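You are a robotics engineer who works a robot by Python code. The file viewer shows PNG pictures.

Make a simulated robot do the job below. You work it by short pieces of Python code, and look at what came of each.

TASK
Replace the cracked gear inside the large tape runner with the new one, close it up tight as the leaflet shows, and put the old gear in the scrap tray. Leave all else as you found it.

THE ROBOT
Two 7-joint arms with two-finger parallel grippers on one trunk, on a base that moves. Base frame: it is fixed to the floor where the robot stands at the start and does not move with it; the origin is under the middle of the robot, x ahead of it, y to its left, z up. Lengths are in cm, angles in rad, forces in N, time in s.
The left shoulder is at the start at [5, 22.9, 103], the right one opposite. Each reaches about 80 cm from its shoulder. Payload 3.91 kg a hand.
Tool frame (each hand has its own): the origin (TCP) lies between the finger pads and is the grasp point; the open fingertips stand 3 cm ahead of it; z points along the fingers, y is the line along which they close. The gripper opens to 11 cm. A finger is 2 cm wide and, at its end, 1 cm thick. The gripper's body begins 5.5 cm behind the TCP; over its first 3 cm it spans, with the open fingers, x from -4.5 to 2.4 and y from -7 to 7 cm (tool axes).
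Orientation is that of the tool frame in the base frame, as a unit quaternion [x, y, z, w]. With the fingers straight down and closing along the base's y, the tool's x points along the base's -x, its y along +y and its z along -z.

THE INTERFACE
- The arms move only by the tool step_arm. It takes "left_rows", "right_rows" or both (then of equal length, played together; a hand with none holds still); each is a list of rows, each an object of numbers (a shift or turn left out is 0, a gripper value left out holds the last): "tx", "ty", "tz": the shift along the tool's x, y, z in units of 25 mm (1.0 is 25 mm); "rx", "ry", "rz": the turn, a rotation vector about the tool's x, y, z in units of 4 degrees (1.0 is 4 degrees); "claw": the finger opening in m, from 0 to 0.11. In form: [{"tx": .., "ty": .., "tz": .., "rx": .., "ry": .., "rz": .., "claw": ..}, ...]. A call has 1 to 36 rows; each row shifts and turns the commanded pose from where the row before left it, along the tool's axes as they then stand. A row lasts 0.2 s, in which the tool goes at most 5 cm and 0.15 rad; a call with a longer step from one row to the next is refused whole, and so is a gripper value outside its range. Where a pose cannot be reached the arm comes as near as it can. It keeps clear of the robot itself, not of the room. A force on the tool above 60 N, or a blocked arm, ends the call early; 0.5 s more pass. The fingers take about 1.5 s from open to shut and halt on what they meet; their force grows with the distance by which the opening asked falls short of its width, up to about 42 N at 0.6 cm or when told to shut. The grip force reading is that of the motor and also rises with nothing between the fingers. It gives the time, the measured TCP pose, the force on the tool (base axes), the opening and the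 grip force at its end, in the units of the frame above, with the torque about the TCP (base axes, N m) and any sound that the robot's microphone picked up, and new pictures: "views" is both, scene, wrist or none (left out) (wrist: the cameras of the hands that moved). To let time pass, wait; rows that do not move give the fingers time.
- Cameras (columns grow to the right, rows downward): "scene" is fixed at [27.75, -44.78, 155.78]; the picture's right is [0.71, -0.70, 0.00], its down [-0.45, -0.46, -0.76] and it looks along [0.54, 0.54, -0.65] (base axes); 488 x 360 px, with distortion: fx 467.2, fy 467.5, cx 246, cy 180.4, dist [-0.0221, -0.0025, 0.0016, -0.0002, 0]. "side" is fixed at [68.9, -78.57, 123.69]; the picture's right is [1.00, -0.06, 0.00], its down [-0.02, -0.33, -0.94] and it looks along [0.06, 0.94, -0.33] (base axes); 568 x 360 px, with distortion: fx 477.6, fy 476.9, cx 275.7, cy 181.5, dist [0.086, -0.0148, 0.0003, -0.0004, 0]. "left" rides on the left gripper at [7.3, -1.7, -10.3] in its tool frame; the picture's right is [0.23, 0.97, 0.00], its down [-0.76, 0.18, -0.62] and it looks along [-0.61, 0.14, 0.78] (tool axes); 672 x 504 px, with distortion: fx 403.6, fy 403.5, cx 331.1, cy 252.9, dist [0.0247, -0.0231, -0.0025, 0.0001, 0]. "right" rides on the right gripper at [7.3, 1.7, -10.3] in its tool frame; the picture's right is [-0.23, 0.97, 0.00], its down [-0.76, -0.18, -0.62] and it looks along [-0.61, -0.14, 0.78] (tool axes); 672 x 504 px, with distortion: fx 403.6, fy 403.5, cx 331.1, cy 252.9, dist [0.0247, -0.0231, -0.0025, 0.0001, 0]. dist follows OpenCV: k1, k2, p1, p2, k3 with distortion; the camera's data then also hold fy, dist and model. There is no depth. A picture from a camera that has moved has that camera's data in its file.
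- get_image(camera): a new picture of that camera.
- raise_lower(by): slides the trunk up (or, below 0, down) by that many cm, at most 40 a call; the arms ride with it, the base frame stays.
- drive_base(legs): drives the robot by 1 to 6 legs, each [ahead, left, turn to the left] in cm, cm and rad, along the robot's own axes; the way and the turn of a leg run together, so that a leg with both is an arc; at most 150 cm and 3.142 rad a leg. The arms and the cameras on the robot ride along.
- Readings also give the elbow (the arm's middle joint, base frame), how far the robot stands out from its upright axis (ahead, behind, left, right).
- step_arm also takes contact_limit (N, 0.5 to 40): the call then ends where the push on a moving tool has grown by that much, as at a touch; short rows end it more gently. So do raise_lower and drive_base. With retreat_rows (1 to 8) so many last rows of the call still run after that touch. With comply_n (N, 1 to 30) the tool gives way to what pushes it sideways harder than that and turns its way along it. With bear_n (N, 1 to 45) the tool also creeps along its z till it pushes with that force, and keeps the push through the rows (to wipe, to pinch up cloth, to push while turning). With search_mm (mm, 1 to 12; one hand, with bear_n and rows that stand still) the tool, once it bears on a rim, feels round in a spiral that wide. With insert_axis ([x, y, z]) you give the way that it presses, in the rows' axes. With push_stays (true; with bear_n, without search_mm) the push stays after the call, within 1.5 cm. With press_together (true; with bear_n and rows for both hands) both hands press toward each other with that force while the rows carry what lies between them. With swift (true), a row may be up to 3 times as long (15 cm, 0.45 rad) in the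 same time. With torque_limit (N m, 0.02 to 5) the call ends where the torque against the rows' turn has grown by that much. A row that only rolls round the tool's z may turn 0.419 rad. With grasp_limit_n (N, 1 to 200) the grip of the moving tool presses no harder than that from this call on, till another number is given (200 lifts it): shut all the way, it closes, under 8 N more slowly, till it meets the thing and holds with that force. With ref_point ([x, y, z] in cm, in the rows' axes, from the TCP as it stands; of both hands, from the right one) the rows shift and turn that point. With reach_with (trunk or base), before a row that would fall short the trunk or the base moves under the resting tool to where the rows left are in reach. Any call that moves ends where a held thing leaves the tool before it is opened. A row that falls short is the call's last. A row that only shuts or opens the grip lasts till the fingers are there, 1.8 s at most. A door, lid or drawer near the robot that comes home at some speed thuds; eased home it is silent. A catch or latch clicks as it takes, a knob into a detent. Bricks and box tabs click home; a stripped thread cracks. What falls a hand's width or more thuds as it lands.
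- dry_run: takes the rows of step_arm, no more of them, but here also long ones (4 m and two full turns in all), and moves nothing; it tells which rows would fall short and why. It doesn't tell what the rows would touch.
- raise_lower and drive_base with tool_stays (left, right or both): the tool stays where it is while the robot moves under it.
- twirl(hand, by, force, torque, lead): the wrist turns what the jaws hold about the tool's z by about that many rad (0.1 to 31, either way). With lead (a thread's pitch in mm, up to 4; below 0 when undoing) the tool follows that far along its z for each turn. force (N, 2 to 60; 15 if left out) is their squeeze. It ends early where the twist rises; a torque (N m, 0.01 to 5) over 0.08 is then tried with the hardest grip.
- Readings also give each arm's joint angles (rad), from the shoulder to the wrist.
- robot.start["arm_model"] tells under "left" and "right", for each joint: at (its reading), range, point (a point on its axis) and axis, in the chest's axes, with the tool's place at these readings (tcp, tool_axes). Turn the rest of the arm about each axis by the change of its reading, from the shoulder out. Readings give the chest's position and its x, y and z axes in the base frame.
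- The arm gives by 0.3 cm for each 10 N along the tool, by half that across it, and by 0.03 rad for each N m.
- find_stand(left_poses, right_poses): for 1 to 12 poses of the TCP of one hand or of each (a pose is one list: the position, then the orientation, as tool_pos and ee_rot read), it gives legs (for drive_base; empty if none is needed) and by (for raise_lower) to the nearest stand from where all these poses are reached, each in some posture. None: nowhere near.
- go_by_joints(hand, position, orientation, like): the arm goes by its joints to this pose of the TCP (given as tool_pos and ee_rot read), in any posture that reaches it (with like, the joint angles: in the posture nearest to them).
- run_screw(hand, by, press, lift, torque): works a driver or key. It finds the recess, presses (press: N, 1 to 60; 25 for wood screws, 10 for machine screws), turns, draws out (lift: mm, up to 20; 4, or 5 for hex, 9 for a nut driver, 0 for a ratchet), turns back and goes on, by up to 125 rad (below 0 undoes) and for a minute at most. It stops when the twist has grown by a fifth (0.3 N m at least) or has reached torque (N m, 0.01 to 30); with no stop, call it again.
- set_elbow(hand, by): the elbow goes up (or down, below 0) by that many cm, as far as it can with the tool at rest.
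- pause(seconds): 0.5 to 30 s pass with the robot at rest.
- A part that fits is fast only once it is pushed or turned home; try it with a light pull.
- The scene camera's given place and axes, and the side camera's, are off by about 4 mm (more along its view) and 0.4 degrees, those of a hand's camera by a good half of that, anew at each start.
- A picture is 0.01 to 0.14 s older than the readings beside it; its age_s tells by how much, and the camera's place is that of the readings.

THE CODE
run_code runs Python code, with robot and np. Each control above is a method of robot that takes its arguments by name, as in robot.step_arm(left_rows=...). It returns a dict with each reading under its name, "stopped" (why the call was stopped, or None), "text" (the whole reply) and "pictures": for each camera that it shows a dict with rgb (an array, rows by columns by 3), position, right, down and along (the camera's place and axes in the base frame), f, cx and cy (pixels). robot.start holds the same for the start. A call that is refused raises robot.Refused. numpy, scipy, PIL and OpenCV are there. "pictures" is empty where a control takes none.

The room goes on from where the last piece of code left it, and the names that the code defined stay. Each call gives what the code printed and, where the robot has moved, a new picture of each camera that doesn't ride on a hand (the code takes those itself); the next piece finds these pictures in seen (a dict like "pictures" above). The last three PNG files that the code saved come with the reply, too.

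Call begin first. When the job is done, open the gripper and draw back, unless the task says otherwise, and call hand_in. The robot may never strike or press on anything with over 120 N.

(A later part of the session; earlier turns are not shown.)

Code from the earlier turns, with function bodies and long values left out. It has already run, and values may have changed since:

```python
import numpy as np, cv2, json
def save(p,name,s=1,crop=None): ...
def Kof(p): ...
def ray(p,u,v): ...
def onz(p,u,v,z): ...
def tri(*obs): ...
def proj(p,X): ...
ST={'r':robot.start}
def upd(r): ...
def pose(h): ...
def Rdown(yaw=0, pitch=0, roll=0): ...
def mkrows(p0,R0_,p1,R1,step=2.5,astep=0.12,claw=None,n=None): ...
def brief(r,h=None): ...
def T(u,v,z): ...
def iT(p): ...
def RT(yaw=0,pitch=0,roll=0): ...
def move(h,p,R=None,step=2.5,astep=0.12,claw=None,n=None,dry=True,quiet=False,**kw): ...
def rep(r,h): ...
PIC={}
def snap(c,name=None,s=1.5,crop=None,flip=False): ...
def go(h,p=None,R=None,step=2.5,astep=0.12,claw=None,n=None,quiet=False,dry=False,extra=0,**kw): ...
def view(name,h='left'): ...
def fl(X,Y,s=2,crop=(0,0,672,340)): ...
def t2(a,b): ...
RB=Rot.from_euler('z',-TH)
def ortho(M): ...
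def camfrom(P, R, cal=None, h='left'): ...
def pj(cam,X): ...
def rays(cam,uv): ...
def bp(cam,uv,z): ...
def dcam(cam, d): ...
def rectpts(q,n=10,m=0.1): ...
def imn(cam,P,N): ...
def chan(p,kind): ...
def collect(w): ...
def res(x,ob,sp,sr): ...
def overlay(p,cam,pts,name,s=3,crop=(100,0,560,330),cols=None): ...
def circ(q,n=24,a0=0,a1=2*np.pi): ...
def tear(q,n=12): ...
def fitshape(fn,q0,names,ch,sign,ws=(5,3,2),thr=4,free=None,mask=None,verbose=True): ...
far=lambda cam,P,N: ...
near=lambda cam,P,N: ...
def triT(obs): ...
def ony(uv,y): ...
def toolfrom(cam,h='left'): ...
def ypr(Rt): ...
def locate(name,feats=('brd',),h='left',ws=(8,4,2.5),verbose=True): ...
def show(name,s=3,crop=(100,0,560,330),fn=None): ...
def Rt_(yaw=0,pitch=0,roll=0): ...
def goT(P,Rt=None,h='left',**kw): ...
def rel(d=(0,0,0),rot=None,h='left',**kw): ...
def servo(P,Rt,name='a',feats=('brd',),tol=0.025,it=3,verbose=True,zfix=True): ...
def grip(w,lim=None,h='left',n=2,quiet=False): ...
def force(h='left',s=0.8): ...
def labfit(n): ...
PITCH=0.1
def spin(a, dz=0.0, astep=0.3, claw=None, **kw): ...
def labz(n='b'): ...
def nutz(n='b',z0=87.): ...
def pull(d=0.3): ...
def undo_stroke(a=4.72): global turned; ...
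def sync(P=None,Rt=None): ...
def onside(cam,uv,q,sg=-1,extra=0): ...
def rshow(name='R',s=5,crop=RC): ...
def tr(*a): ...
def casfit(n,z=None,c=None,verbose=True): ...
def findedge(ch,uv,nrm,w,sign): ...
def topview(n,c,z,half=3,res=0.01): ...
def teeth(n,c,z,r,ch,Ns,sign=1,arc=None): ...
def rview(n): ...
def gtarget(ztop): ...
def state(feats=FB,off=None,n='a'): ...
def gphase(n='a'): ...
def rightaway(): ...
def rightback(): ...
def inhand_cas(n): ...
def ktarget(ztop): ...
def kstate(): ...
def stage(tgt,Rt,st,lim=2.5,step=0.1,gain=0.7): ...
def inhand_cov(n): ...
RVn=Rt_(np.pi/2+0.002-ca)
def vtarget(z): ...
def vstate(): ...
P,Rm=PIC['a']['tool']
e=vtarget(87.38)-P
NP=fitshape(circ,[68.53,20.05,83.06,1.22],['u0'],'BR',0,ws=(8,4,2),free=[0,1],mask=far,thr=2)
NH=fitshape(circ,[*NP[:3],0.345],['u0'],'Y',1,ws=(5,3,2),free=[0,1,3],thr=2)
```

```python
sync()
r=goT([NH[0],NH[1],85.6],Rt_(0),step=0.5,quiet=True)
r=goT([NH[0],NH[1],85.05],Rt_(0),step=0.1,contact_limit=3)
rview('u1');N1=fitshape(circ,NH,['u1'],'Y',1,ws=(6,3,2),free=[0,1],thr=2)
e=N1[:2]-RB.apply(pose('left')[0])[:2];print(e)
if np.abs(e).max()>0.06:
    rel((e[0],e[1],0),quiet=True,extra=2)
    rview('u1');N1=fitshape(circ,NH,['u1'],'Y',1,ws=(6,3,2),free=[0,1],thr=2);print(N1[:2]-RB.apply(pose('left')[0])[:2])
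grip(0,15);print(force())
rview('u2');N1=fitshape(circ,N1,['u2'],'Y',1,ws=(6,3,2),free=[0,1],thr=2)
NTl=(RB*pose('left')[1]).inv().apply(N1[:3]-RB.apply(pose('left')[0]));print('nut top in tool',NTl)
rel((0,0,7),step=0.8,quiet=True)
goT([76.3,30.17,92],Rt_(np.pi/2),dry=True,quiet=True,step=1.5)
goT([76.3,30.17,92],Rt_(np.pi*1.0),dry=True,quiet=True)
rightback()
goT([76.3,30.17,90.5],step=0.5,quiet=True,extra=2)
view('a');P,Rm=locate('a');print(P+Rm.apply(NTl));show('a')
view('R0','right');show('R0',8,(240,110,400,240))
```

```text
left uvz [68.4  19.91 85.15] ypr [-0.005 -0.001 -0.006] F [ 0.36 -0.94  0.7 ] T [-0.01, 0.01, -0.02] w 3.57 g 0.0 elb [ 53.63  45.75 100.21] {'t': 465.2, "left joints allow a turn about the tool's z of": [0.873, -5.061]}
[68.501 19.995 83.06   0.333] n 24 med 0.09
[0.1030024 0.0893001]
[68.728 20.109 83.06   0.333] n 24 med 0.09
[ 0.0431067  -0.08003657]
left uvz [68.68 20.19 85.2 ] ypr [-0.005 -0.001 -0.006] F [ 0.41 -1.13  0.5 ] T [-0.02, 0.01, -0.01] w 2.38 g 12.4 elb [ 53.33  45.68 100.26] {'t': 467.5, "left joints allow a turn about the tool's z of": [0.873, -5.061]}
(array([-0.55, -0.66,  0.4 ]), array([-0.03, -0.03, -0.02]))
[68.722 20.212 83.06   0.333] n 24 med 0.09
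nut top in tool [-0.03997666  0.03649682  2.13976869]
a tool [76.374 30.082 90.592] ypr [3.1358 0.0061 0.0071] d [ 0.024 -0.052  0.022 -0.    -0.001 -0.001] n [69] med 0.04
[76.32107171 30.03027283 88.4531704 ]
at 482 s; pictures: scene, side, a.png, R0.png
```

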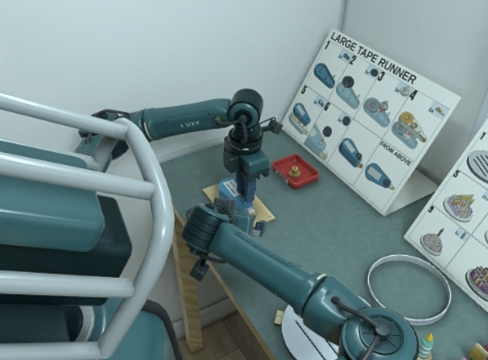

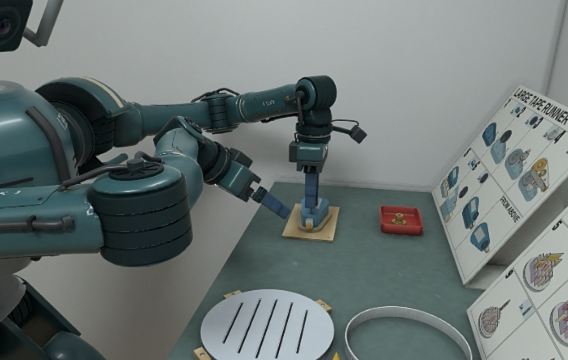

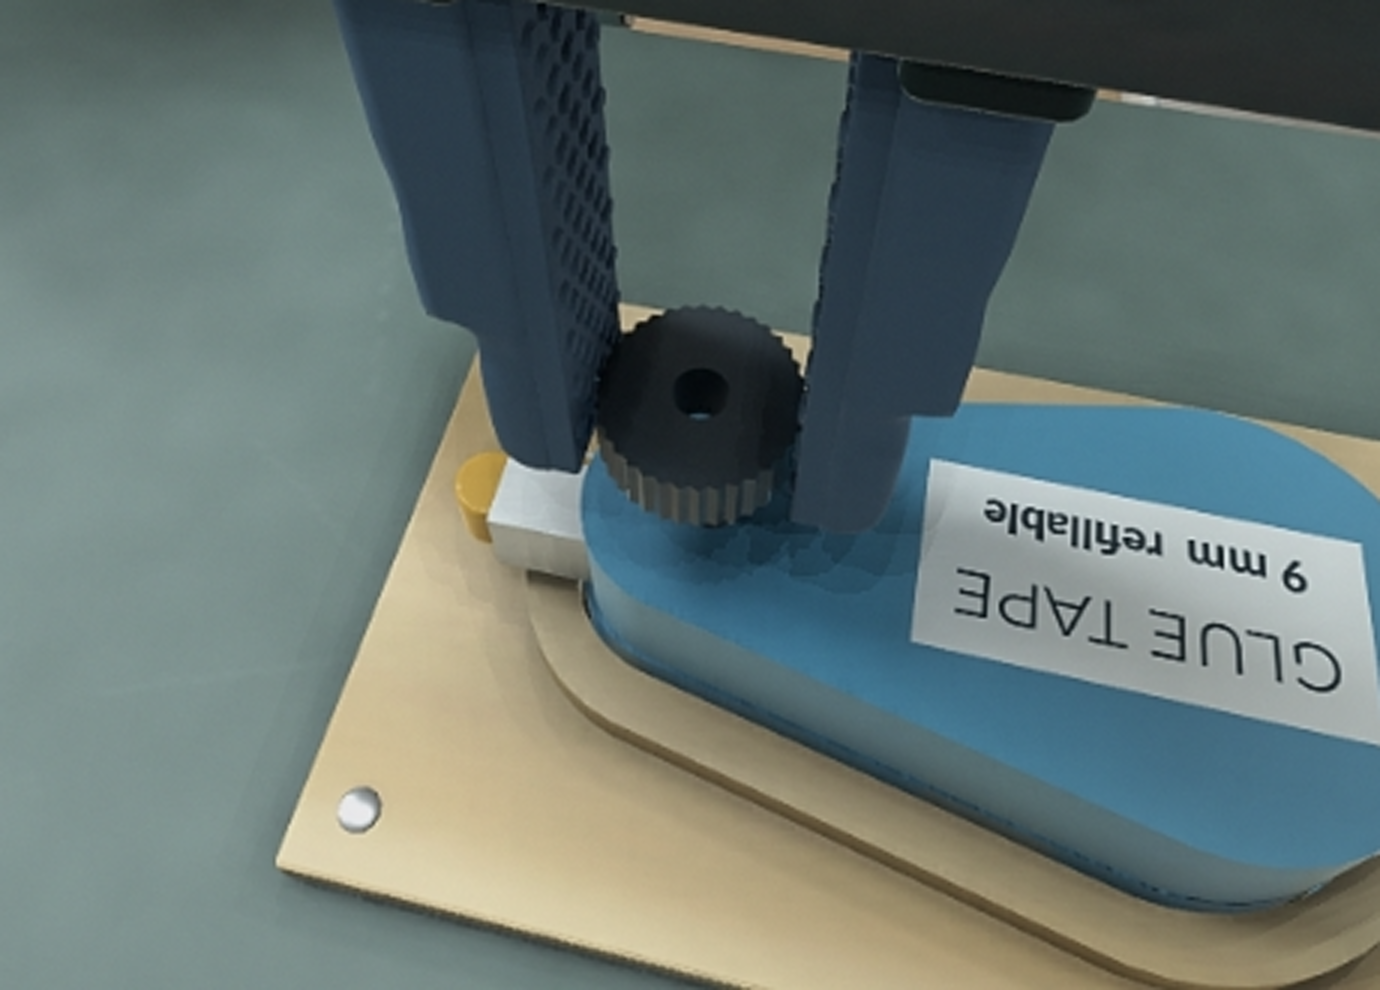

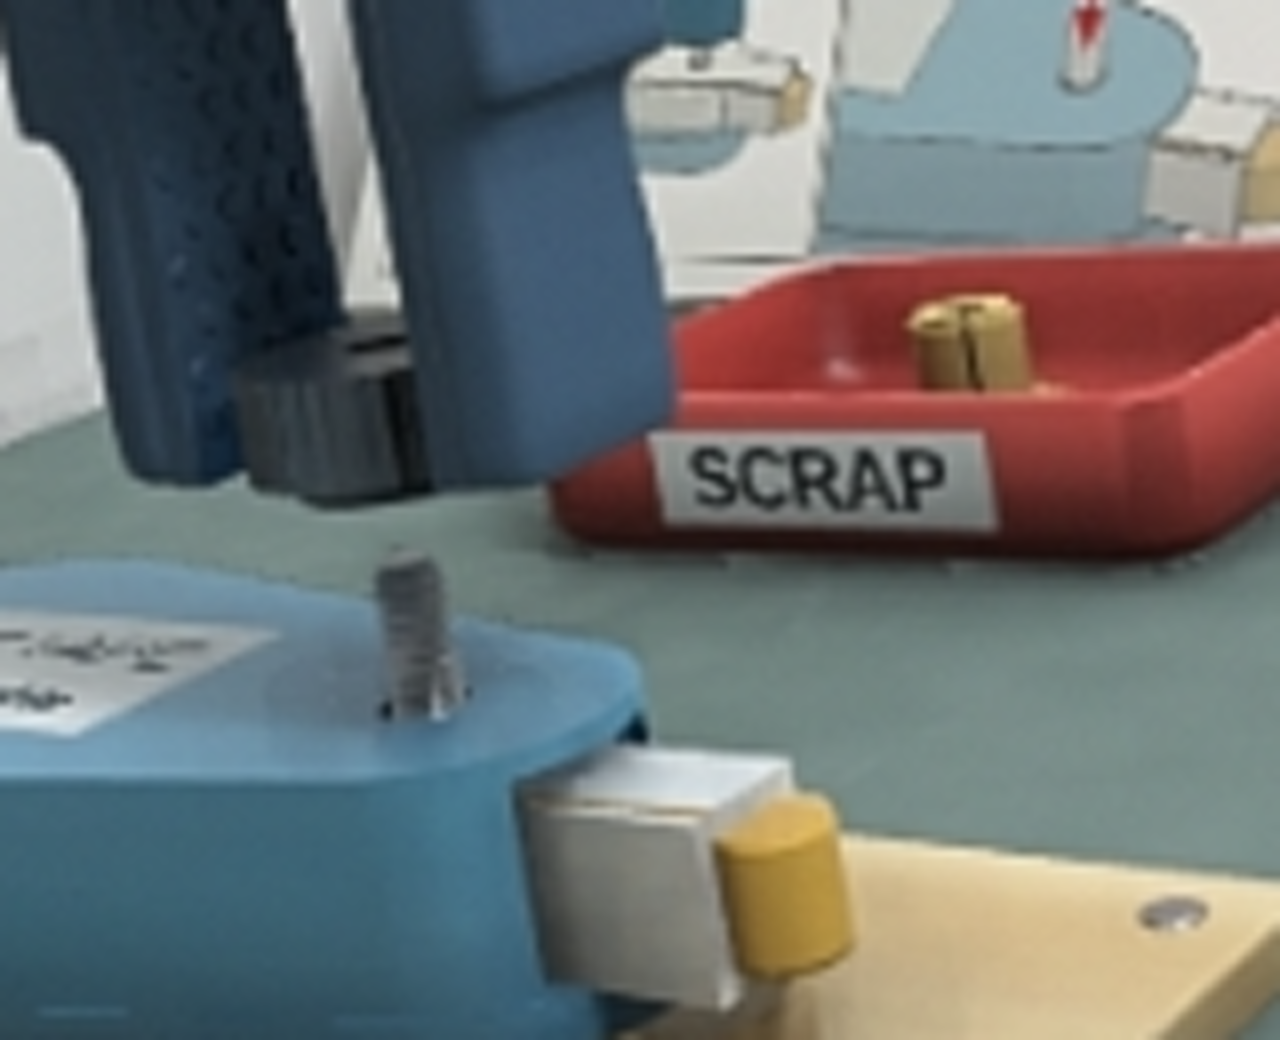

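```python
NTl=np.array([-0.01,0.03,2.09]);STU=np.array([76.303,30.168])
sync(P,Rm)
RN=Rt_(np.radians(270))
def ntarget(z,R=None): return np.array([*STU,z])-(R or RN).apply(NTl)
goT(ntarget(88.3),RN,dry=True,quiet=True,astep=0.14)
servo(ntarget(88.25),RN,it=4,tol=0.04)
def nstate():
    view('a');P,Rm=locate('a',verbose=False);r=ST['r']
    X=(P+Rm.apply(NTl)).round(3);print('  nut top',X,'ypr',ypr(Rm).round(3),'F',iT(r['left_force']),r['left_torque'],r.get('sound'),'w',r['left_width'])
    return P,Rm
nstate()
view('R0','right');show('R0',8,(240,110,400,240))
for z in (87.6,87.0):
    r=stage(ntarget(z),RN,nstate,step=0.06,gain=0.5)
    if r['stopped']: break
print(force());show('a');view('R1','right');show('R1',8,(240,110,400,240))
```

```text
servo 1 tool [76.294 30.176 90.347] ypr [-1.5694 -0.0019  0.0035] err [-0.021  0.002 -0.007]
  nut top [76.332 30.171 88.257] ypr [-1.569 -0.002  0.003] F [0.33 0.71 0.1 ] [-0.02, -0.01, 0.02] None w 2.38
  nut top [76.296 30.196 87.798] ypr [-1.57  -0.004 -0.003] F [ 1.27 -0.49  1.9 ] [-0.04, 0.01, -0.01] None w 2.38
left uvz [76.31 30.14 89.1 ] ypr [-1.57  -0.005 -0.004] F [-0.22  0.04  0.7 ] T [0.02, 0.0, 0.03] w 2.35 g 12.5 elb [ 52.36  46.79 100.82] {'stopped': "stopped in row 14 (left hand): the force on the tool changed by as much as was asked; the commanded pose now lies on the row's line, as far along as the tool got", 't': 491.3, "left joints allow a turn about the tool's z of": [5.236, -0.698], 'stopped in row 14 (left hand)': "the force on the tool changed by as much as was asked; the commanded pose now lies on the row's line, as far along as the tool got"}
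  nut top [76.305 30.13  87.034] ypr [-1.57  -0.004 -0.003] F [-0.22  0.04  0.7 ] [0.02, 0.0, 0.03] None w 2.35
(array([-0.28, -0.49,  0.2 ]), array([-0.03,  0.05,  0.01]))
at 492 s; pictures: scene, side, R0.png, a.png, R1.png
```

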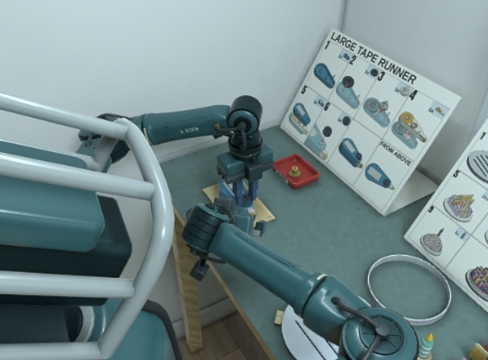

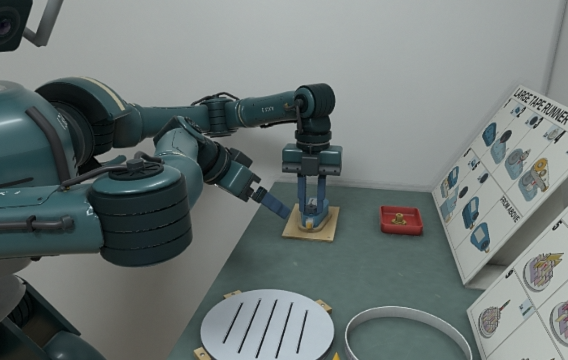

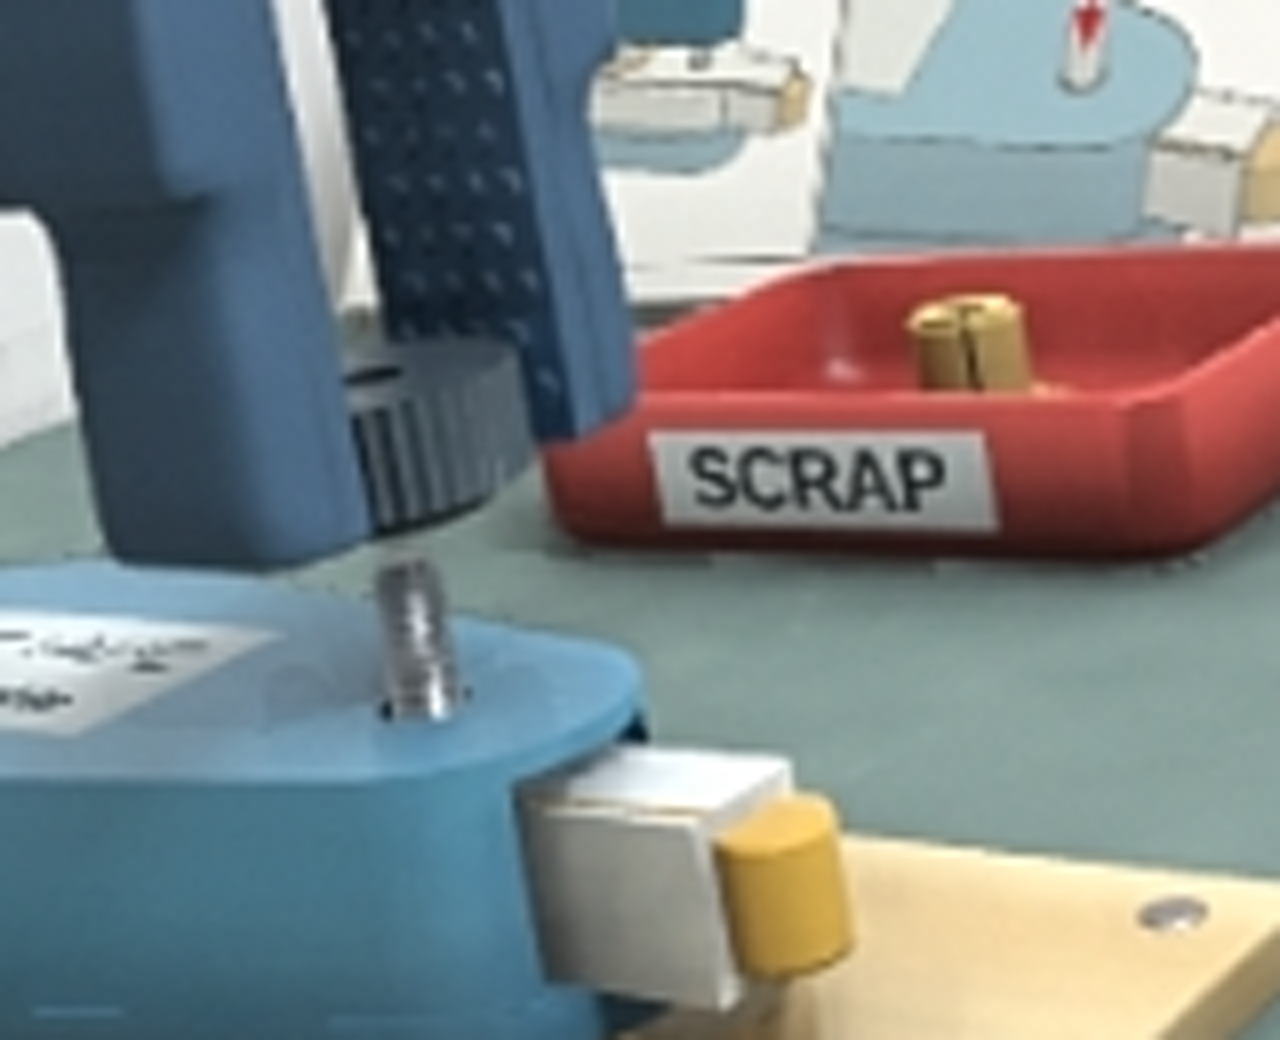

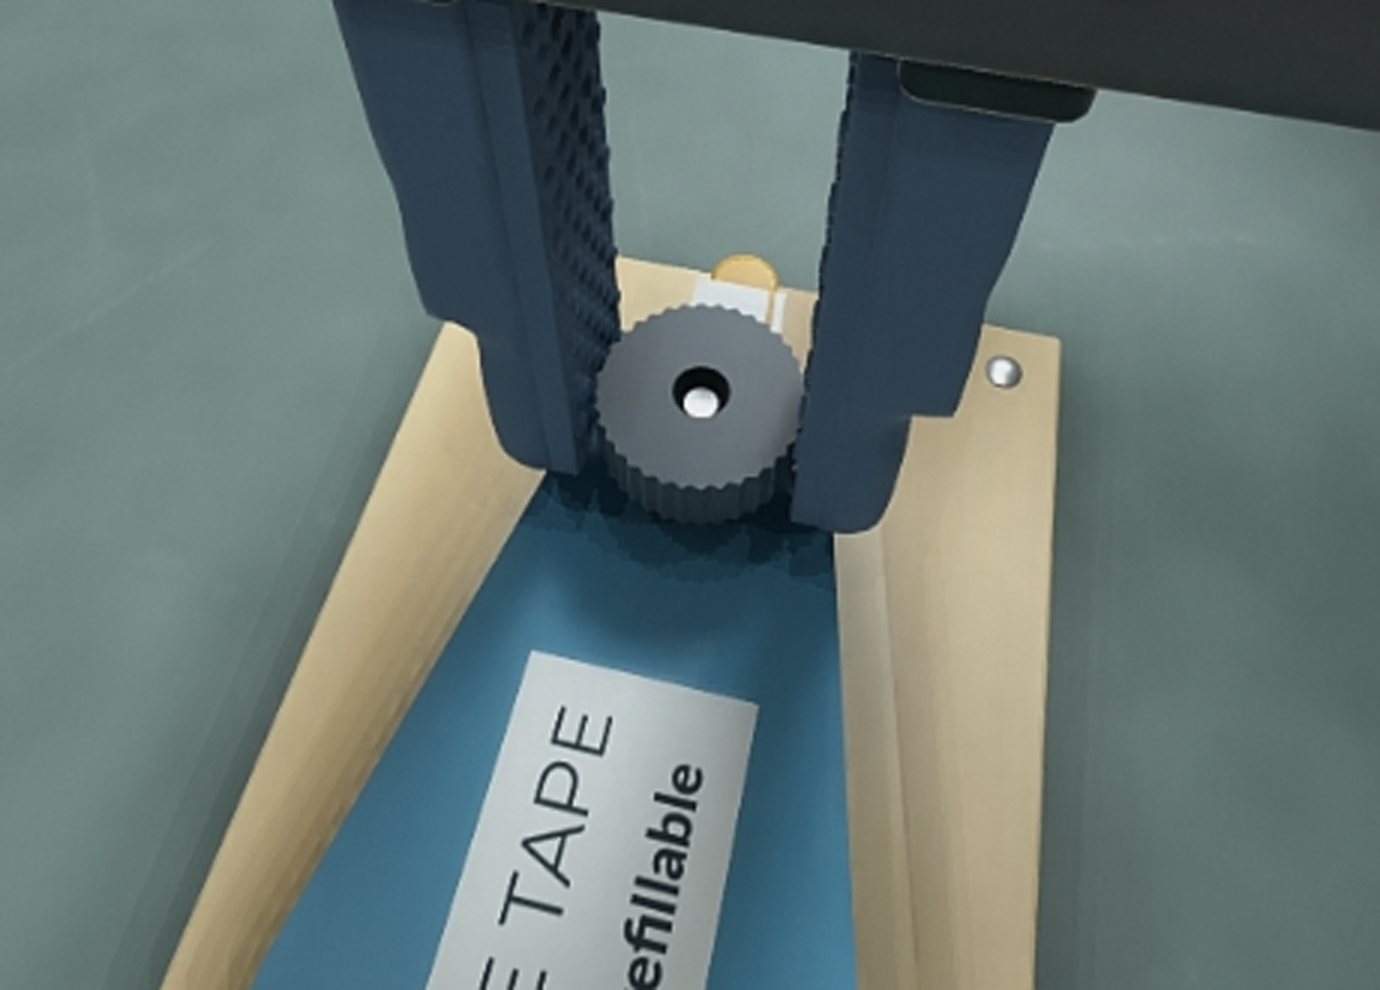

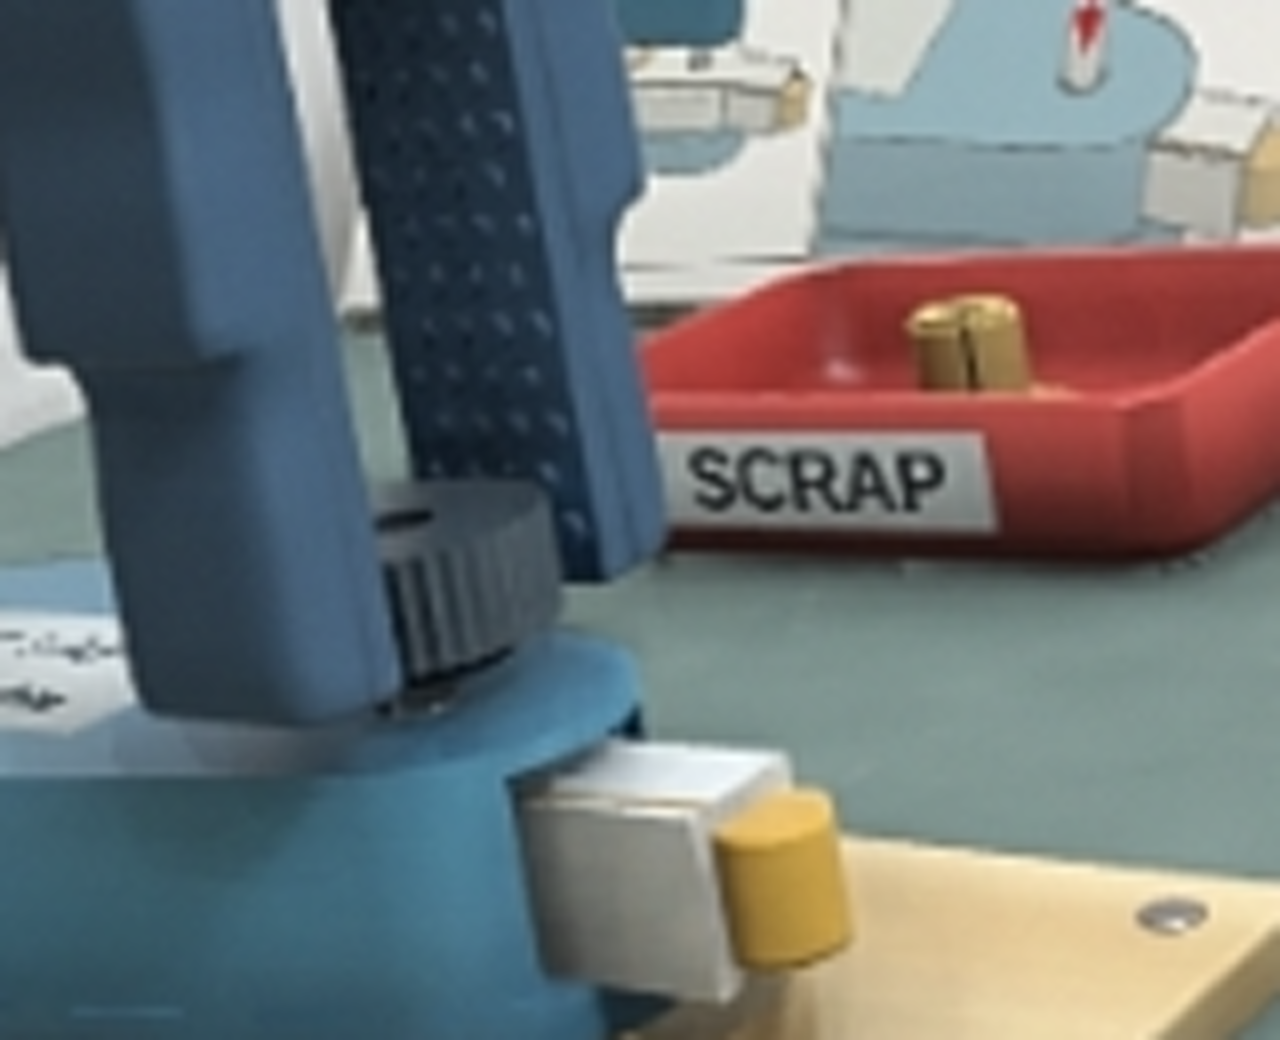

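```python
print(force());P,Rm=nstate();labfit('a');print(nutz('a',87.09))
sync(P,Rm)
rel((0,0,-0.07),quiet=True,extra=2);print(force())
done=0.
for k in range(4):
    r=spin(-1.17,-1.17/2/np.pi*PITCH,astep=0.15,torque_limit=0.12)
    if r['stopped']: break
    done+=1.17
    F=force();nstate();print(round(done,2),F)
    if F[0][2]<1: rel((0,0,-0.04),quiet=True)
print(nutz('a',87.03));labfit('a')
show('a');view('R1','right');show('R1',8,(240,110,400,240))
```

```text
(array([ 0.07, -1.02,  0.6 ]), array([0.  , 0.02, 0.  ]))
  nut top [76.317 30.138 87.065] ypr [-1.57   0.001  0.002] F [ 0.07 -1.02  0.6 ] [0.01, 0.02, 0.0] None w 2.35
[76.286 35.851  0.004  1.309  2.815 85.696] n 25 med 0.04
(array([76.314, 30.155]), array([87.124,  1.227]))
(array([-0.1 , -0.03,  1.6 ]), array([0.02, 0.03, 0.01]))
  nut top [76.191 30.138 87.   ] ypr [-2.745 -0.001  0.   ] F [0.19 0.05 3.1 ] [0.01, -0.02, 0.04] None w 2.35
1.17 (array([0.19, 0.05, 3.1 ]), array([ 0.01, -0.02,  0.04]))
  nut top [76.253 30.178 86.969] ypr [ 2.368 -0.003 -0.002] F [ 0.25 -0.55  2.9 ] [0.0, 0.01, 0.02] None w 2.35
2.34 (array([ 0.25, -0.55,  2.9 ]), array([-0.  ,  0.01,  0.02]))
  nut top [76.262 30.19  86.962] ypr [ 1.203 -0.005 -0.   ] F [0.55 0.66 2.3 ] [-0.01, -0.03, -0.03] None w 2.35
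3.51 (array([0.55, 0.66, 2.3 ]), array([-0.  , -0.03, -0.03]))
  nut top [76.319 30.166 86.962] ypr [ 0.034 -0.002 -0.003] F [ 0.14 -0.9  -0.3 ] [0.0, 0.01, -0.02] None w 2.35
4.68 (array([ 0.14, -0.9 , -0.3 ]), array([-0.  ,  0.01, -0.02]))
(array([76.287, 30.156]), array([87.03 ,  1.235]))
[76.327 35.845 -0.007  1.309  2.815 85.647] n 40 med 0.04
at 505 s; pictures: scene, side, a.png, R1.png
```

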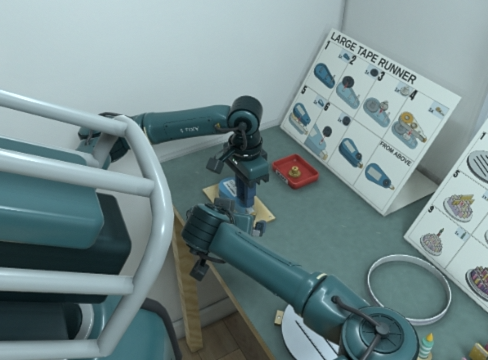

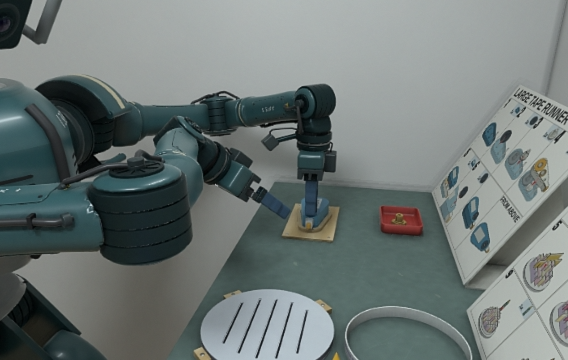

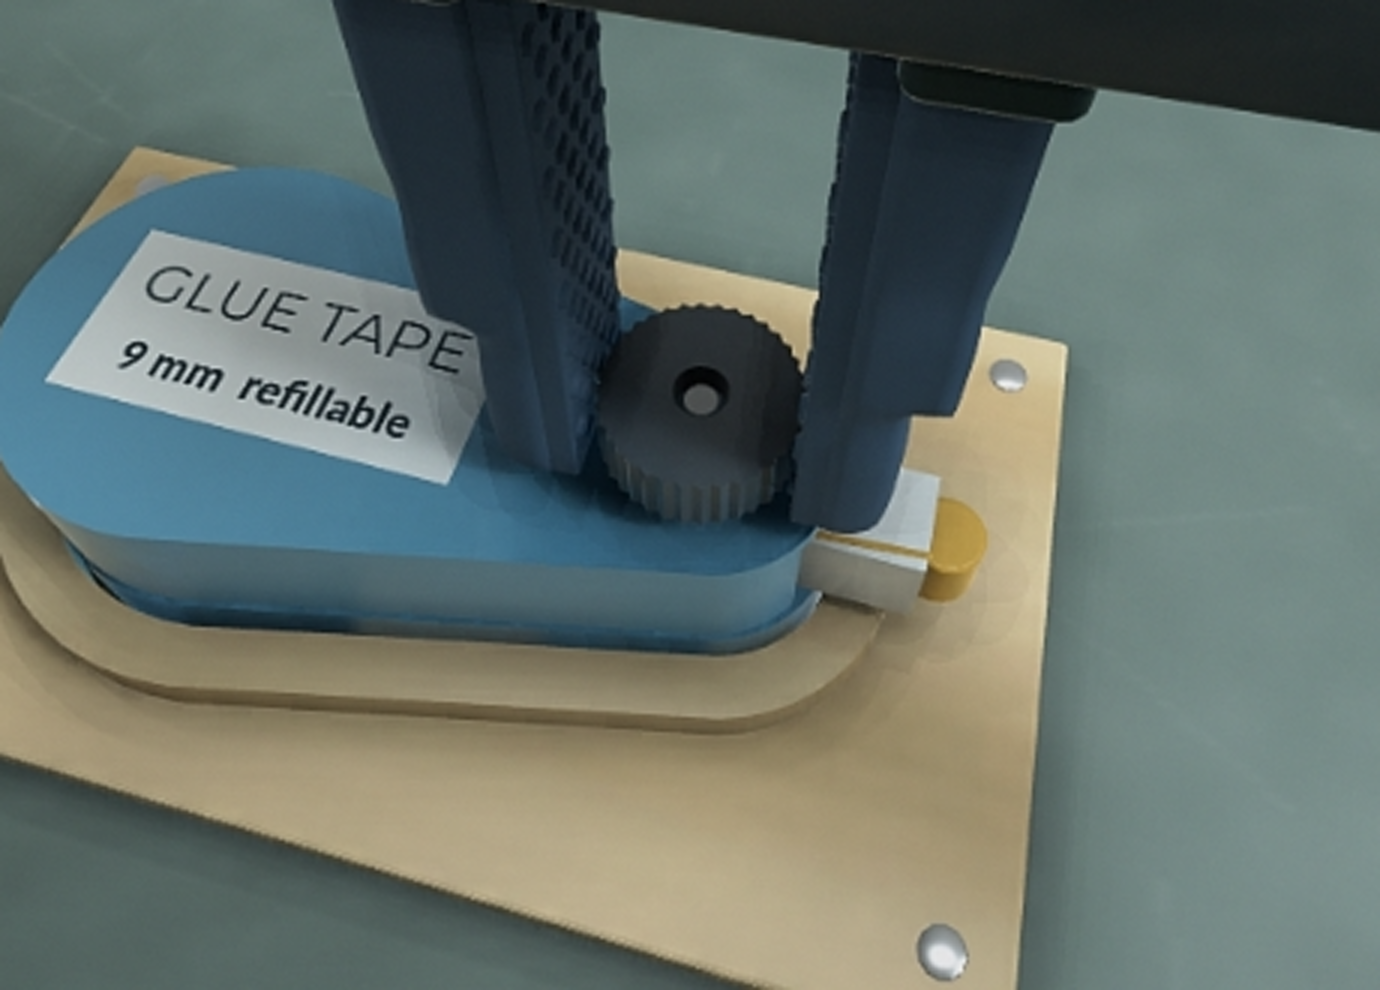

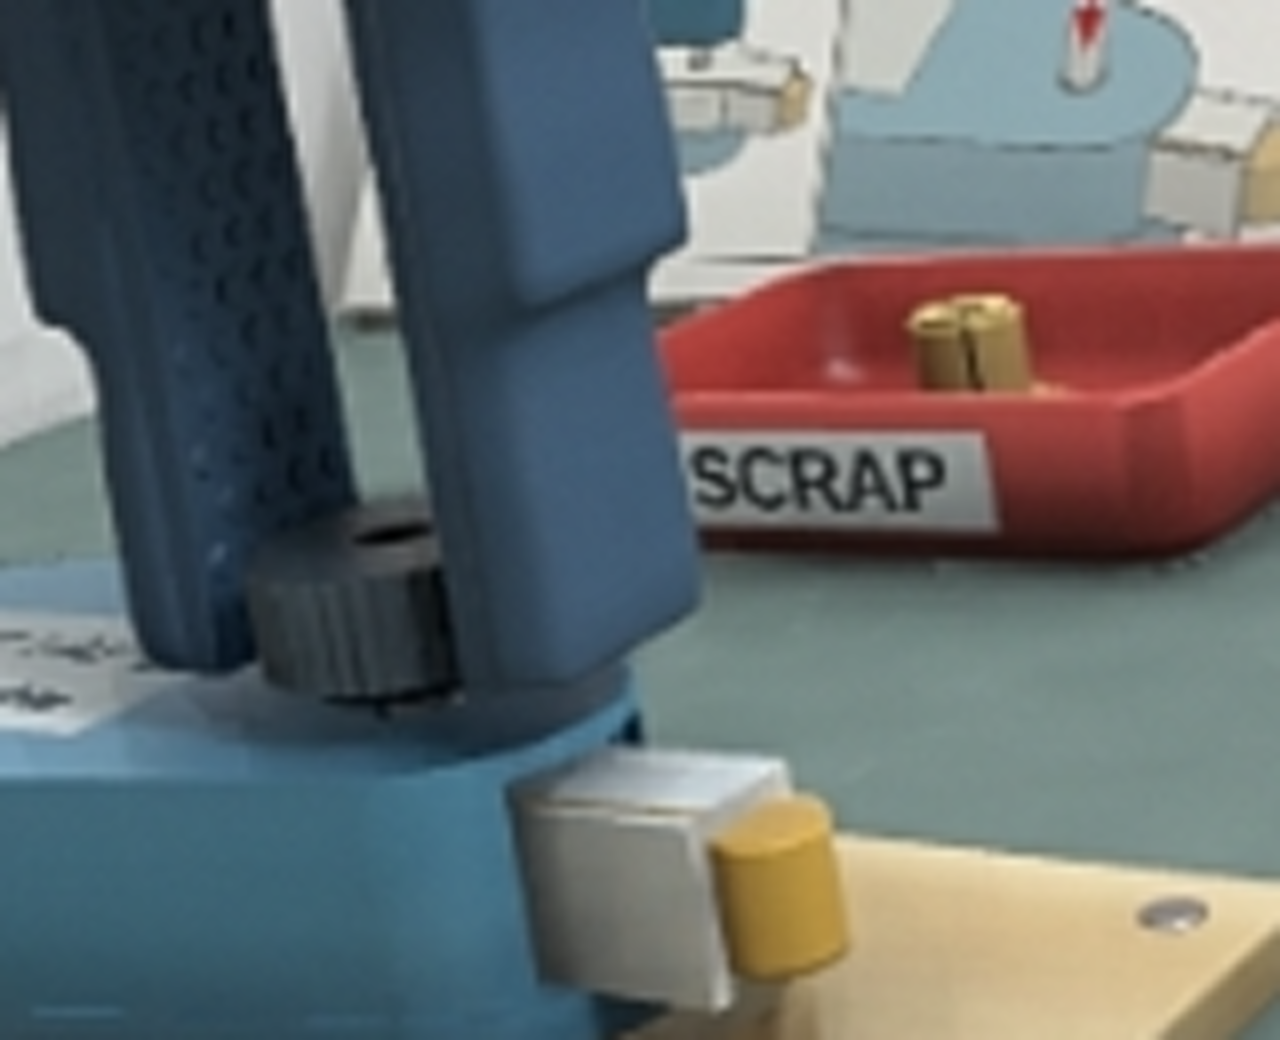

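```python
def regrip(ztop,yaw=np.radians(270),lim=15):
    grip(0.034,quiet=True,n=1)
    view('a');P,Rm=locate('a',verbose=False);sync(P,Rm)
    y0=ypr(Rm)[0];y0=y0+2*np.pi if y0<-0.6 else y0
    spin(yaw-y0,astep=0.35)
    servo(np.array([76.285,30.15,ztop+2.06]),Rt_(yaw),it=1,tol=0.06,verbose=False)
    grip(0,lim,quiet=True,n=1)
for k in range(3):
    zt=87.11-done/2/np.pi*PITCH
    regrip(zt)
    r=spin(-4.68,-4.68/2/np.pi*PITCH,astep=0.2,torque_limit=0.1)
    if r['stopped']: nstate();break
    done+=4.68
    F=force();nstate();print(round(done,2),F,nutz('a',87.11-done/2/np.pi*PITCH));labfit('a')
show('a');view('R1','right');show('R1',8,(240,110,400,240))
```

```text
nut top [76.305 30.082 87.017] ypr [ 0.031 -0.005 -0.004] F [0.38 0.52 0.  ] [-0.06, 0.04, 0.04] None w 2.37
9.36 (array([0.38, 0.52, 0.  ]), array([-0.07,  0.02,  0.04])) (array([76.375, 30.084]), array([86.98 ,  1.224]))
[76.339 35.769  0.001  1.309  2.815 85.686] n 40 med 0.05
  nut top [76.261 30.119 86.915] ypr [ 0.033 -0.004  0.001] F [-0.3   0.33  0.2 ] [-0.01, -0.04, 0.0] None w 2.36
14.04 (array([-0.3 ,  0.33,  0.2 ]), array([ 0.  , -0.04,  0.  ])) (array([76.356, 30.114]), array([86.902,  1.22 ]))
[76.325 35.797  0.005  1.309  2.815 85.652] n 39 med 0.05
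  nut top [76.274 30.084 86.776] ypr [ 0.027  0.002 -0.   ] F [ 0.52 -0.38 -0.7 ] [0.01, 0.0, 0.01] None w 2.39
18.72 (array([ 0.52, -0.38, -0.7 ]), array([0.01, 0.  , 0.01])) (array([76.234, 30.076]), array([86.833,  1.219]))
[76.299 35.753 -0.01   1.309  2.815 85.655] n 40 med 0.03
at 541 s; pictures: scene, side, a.png, R1.png
```

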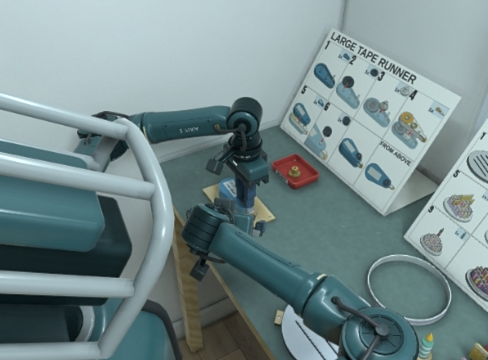

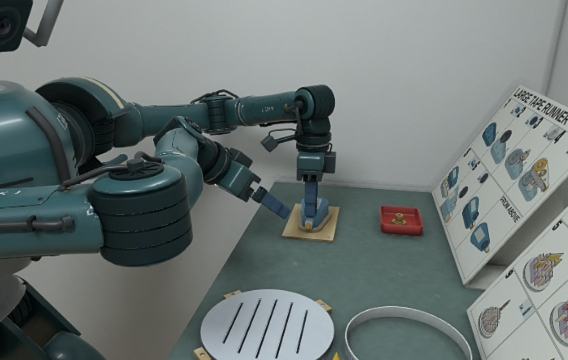

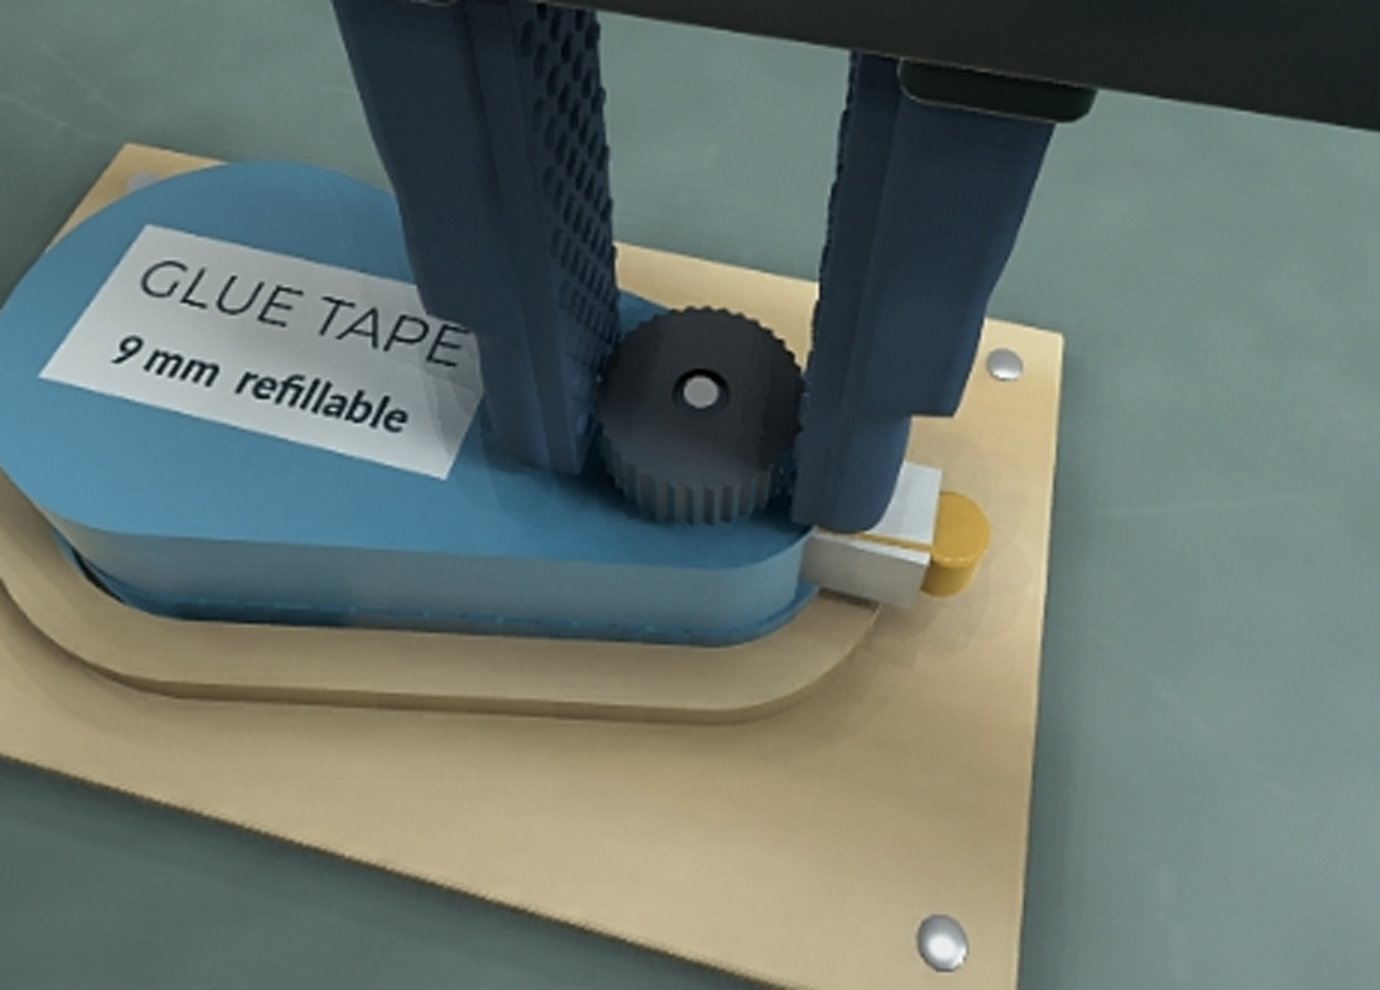

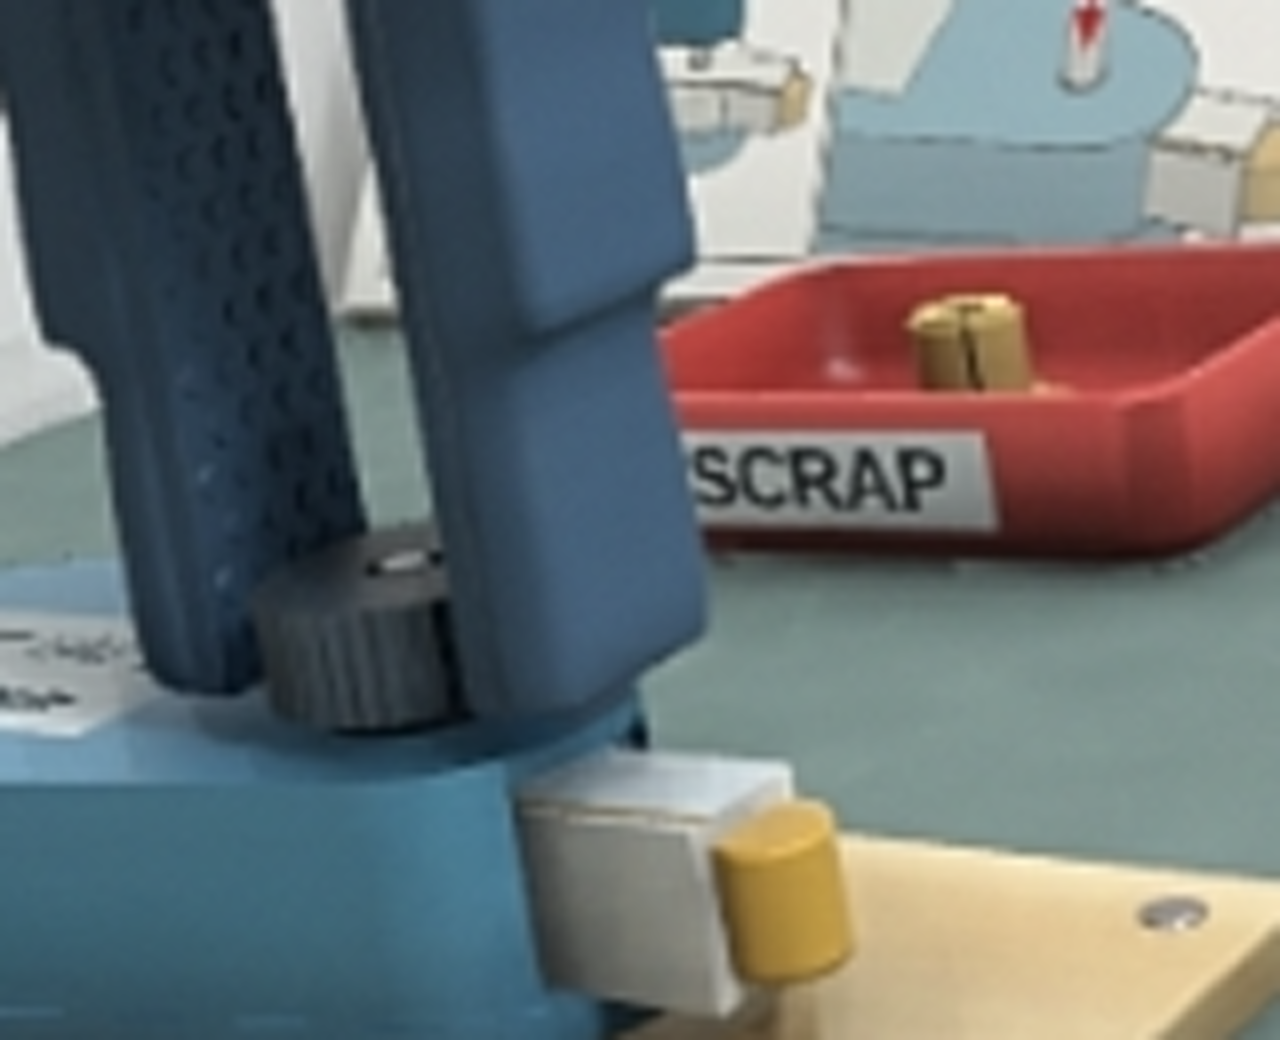

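```python
def snug(total,da,tmax,zrate=True):
    global done
    a=0
    while a<total-1e-6:
        r=spin(-da,-da/2/np.pi*PITCH if zrate else 0,astep=0.1,torque_limit=0.15)
        stop=r['stopped'];snd=r.get('sound')
        F,Tq=force(s=0.8);a+=da;done+=da
        print(round(done,2),'yaw',ypr(RB*pose('left')[1])[0].round(3),'F',F,'Tz',Tq[2],snd,ST['r'].get('sound'))
        if stop or Tq[2]>tmax: return True
    return False
regrip(86.82,lim=20)
t=snug(4.5,0.5,0.07)
nstate();print(t,nutz('a',86.75));labfit('a');show('a')
```

```text
19.22 yaw -2.071 F [-0.75 -0.3   0.4 ] Tz 0.0 None None
19.72 yaw -2.566 F [0.07 0.12 0.3 ] Tz 0.01 None None
20.22 yaw -3.068 F [ 0.89  2.1  -0.9 ] Tz -0.01 None None
20.72 yaw 2.712 F [-0.39 -0.1  -0.8 ] Tz 0.02 None None
21.22 yaw 2.217 F [ 0.97 -0.15  0.2 ] Tz -0.01 None None
21.72 yaw 1.717 F [-0.21 -0.37  0.3 ] Tz 0.01 None None
22.22 yaw 1.215 F [-0.41  1.55  0.3 ] Tz -0.02 None None
22.72 yaw 0.712 F [-0.11 -0.75 -0.8 ] Tz -0.01 None None
23.22 yaw 0.216 F [ 0.3  -0.33 -0.3 ] Tz 0.02 None None
  nut top [76.289 30.11  86.781] ypr [ 0.216 -0.002 -0.004] F [ 0.3  -0.33 -0.3 ] [-0.06, -0.04, 0.02] None w 2.38
False (array([76.356, 30.124]), array([86.764,  1.233]))
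[76.335 35.79  -0.     1.309  2.815 85.716] n 35 med 0.05
at 566 s; pictures: scene, side, a.png
```

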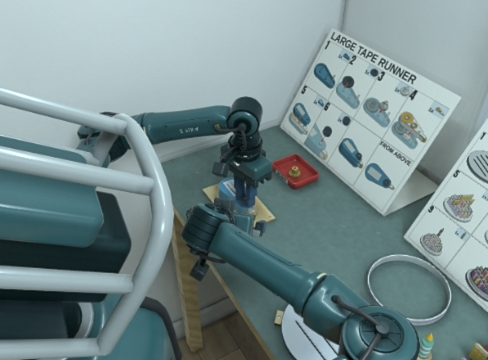

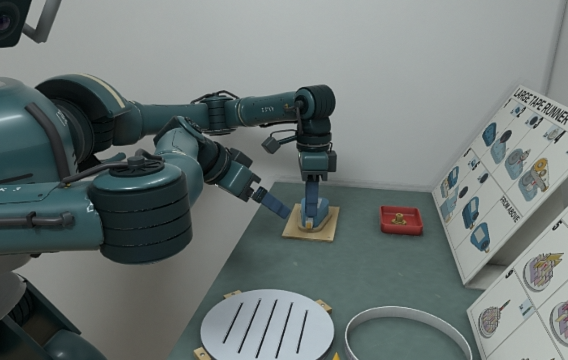

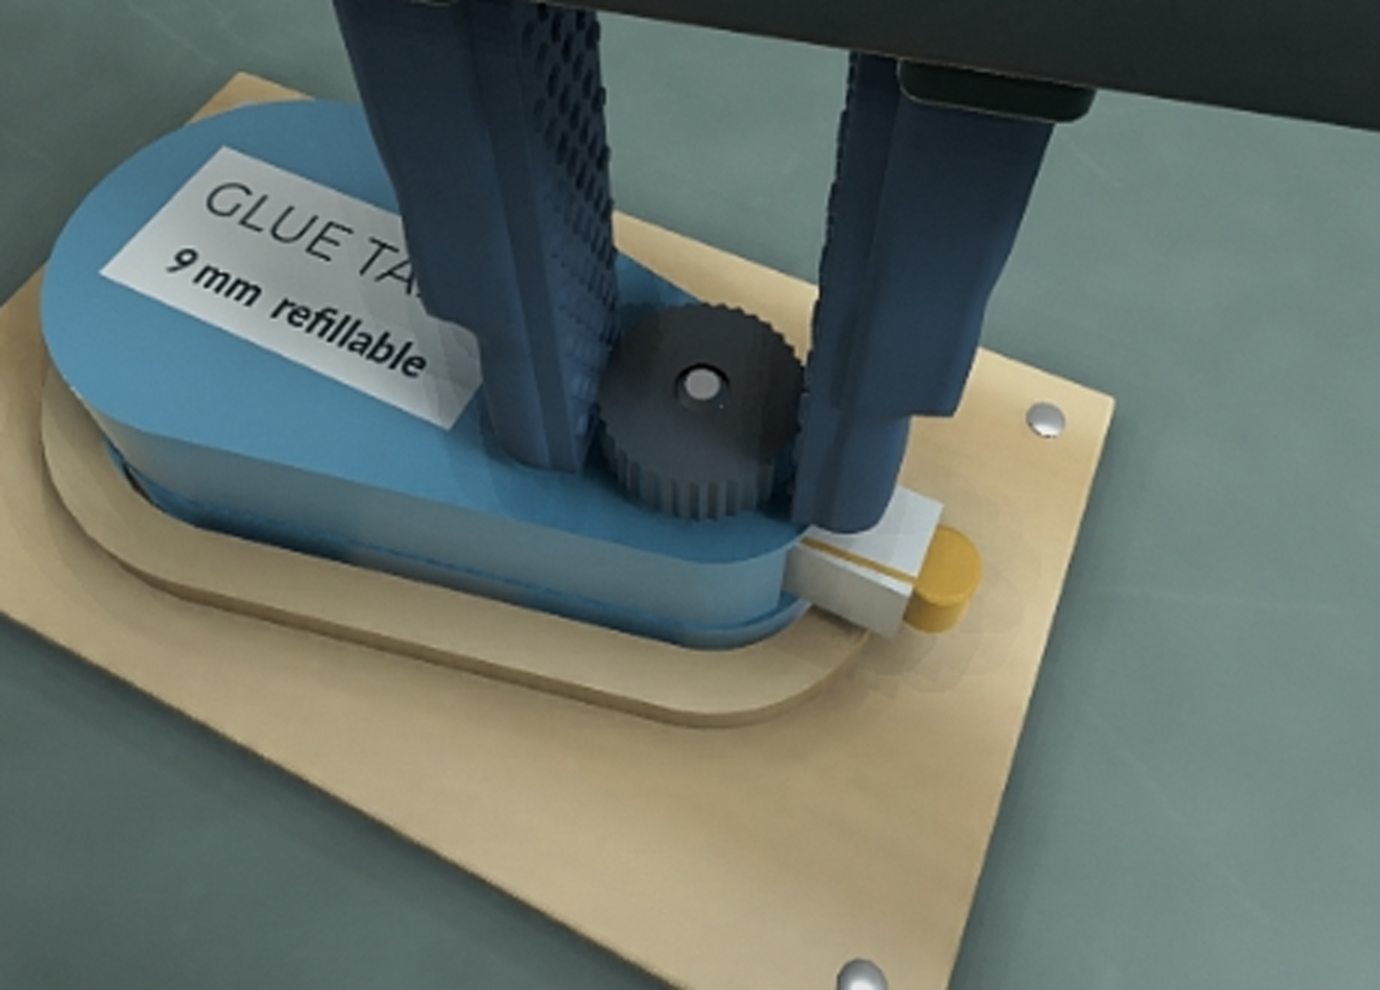

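```python
regrip(86.72,lim=20)
rel((0,0,-0.04),quiet=True)
t=snug(4.4,0.2,0.085)
nstate();print(t,nutz('a',86.72));labfit('a');show('a')
```

```text
23.42 yaw -1.777 F [-0.82 -0.01  2.6 ] Tz 0.04 None None
23.62 yaw -1.979 F [-1.02  0.35  2.  ] Tz 0.01 None None
23.82 yaw -2.182 F [-0.23  0.46  2.2 ] Tz 0.03 None None
24.02 yaw -2.38 F [-0.52  0.38  2.3 ] Tz 0.03 None None
24.22 yaw -2.574 F [0.27 1.31 3.  ] Tz 0.02 None None
24.42 yaw -2.776 F [0.02 0.32 1.6 ] Tz 0.06 None None
24.62 yaw -2.978 F [-0.69  0.64  2.4 ] Tz 0.04 None None
24.82 yaw 3.108 F [ 0.37 -0.21  3.  ] Tz 0.09 None None
  nut top [76.275 30.065 86.713] ypr [ 3.109 -0.006 -0.002] F [ 0.37 -0.21  3.  ] [0.0, -0.02, 0.09] None w 2.4
True (array([76.213, 30.078]), array([86.75 ,  1.215]))
[76.293 35.741 -0.015  1.309  2.815 85.654] n 46 med 0.06
at 584 s; pictures: scene, side, a.png
```

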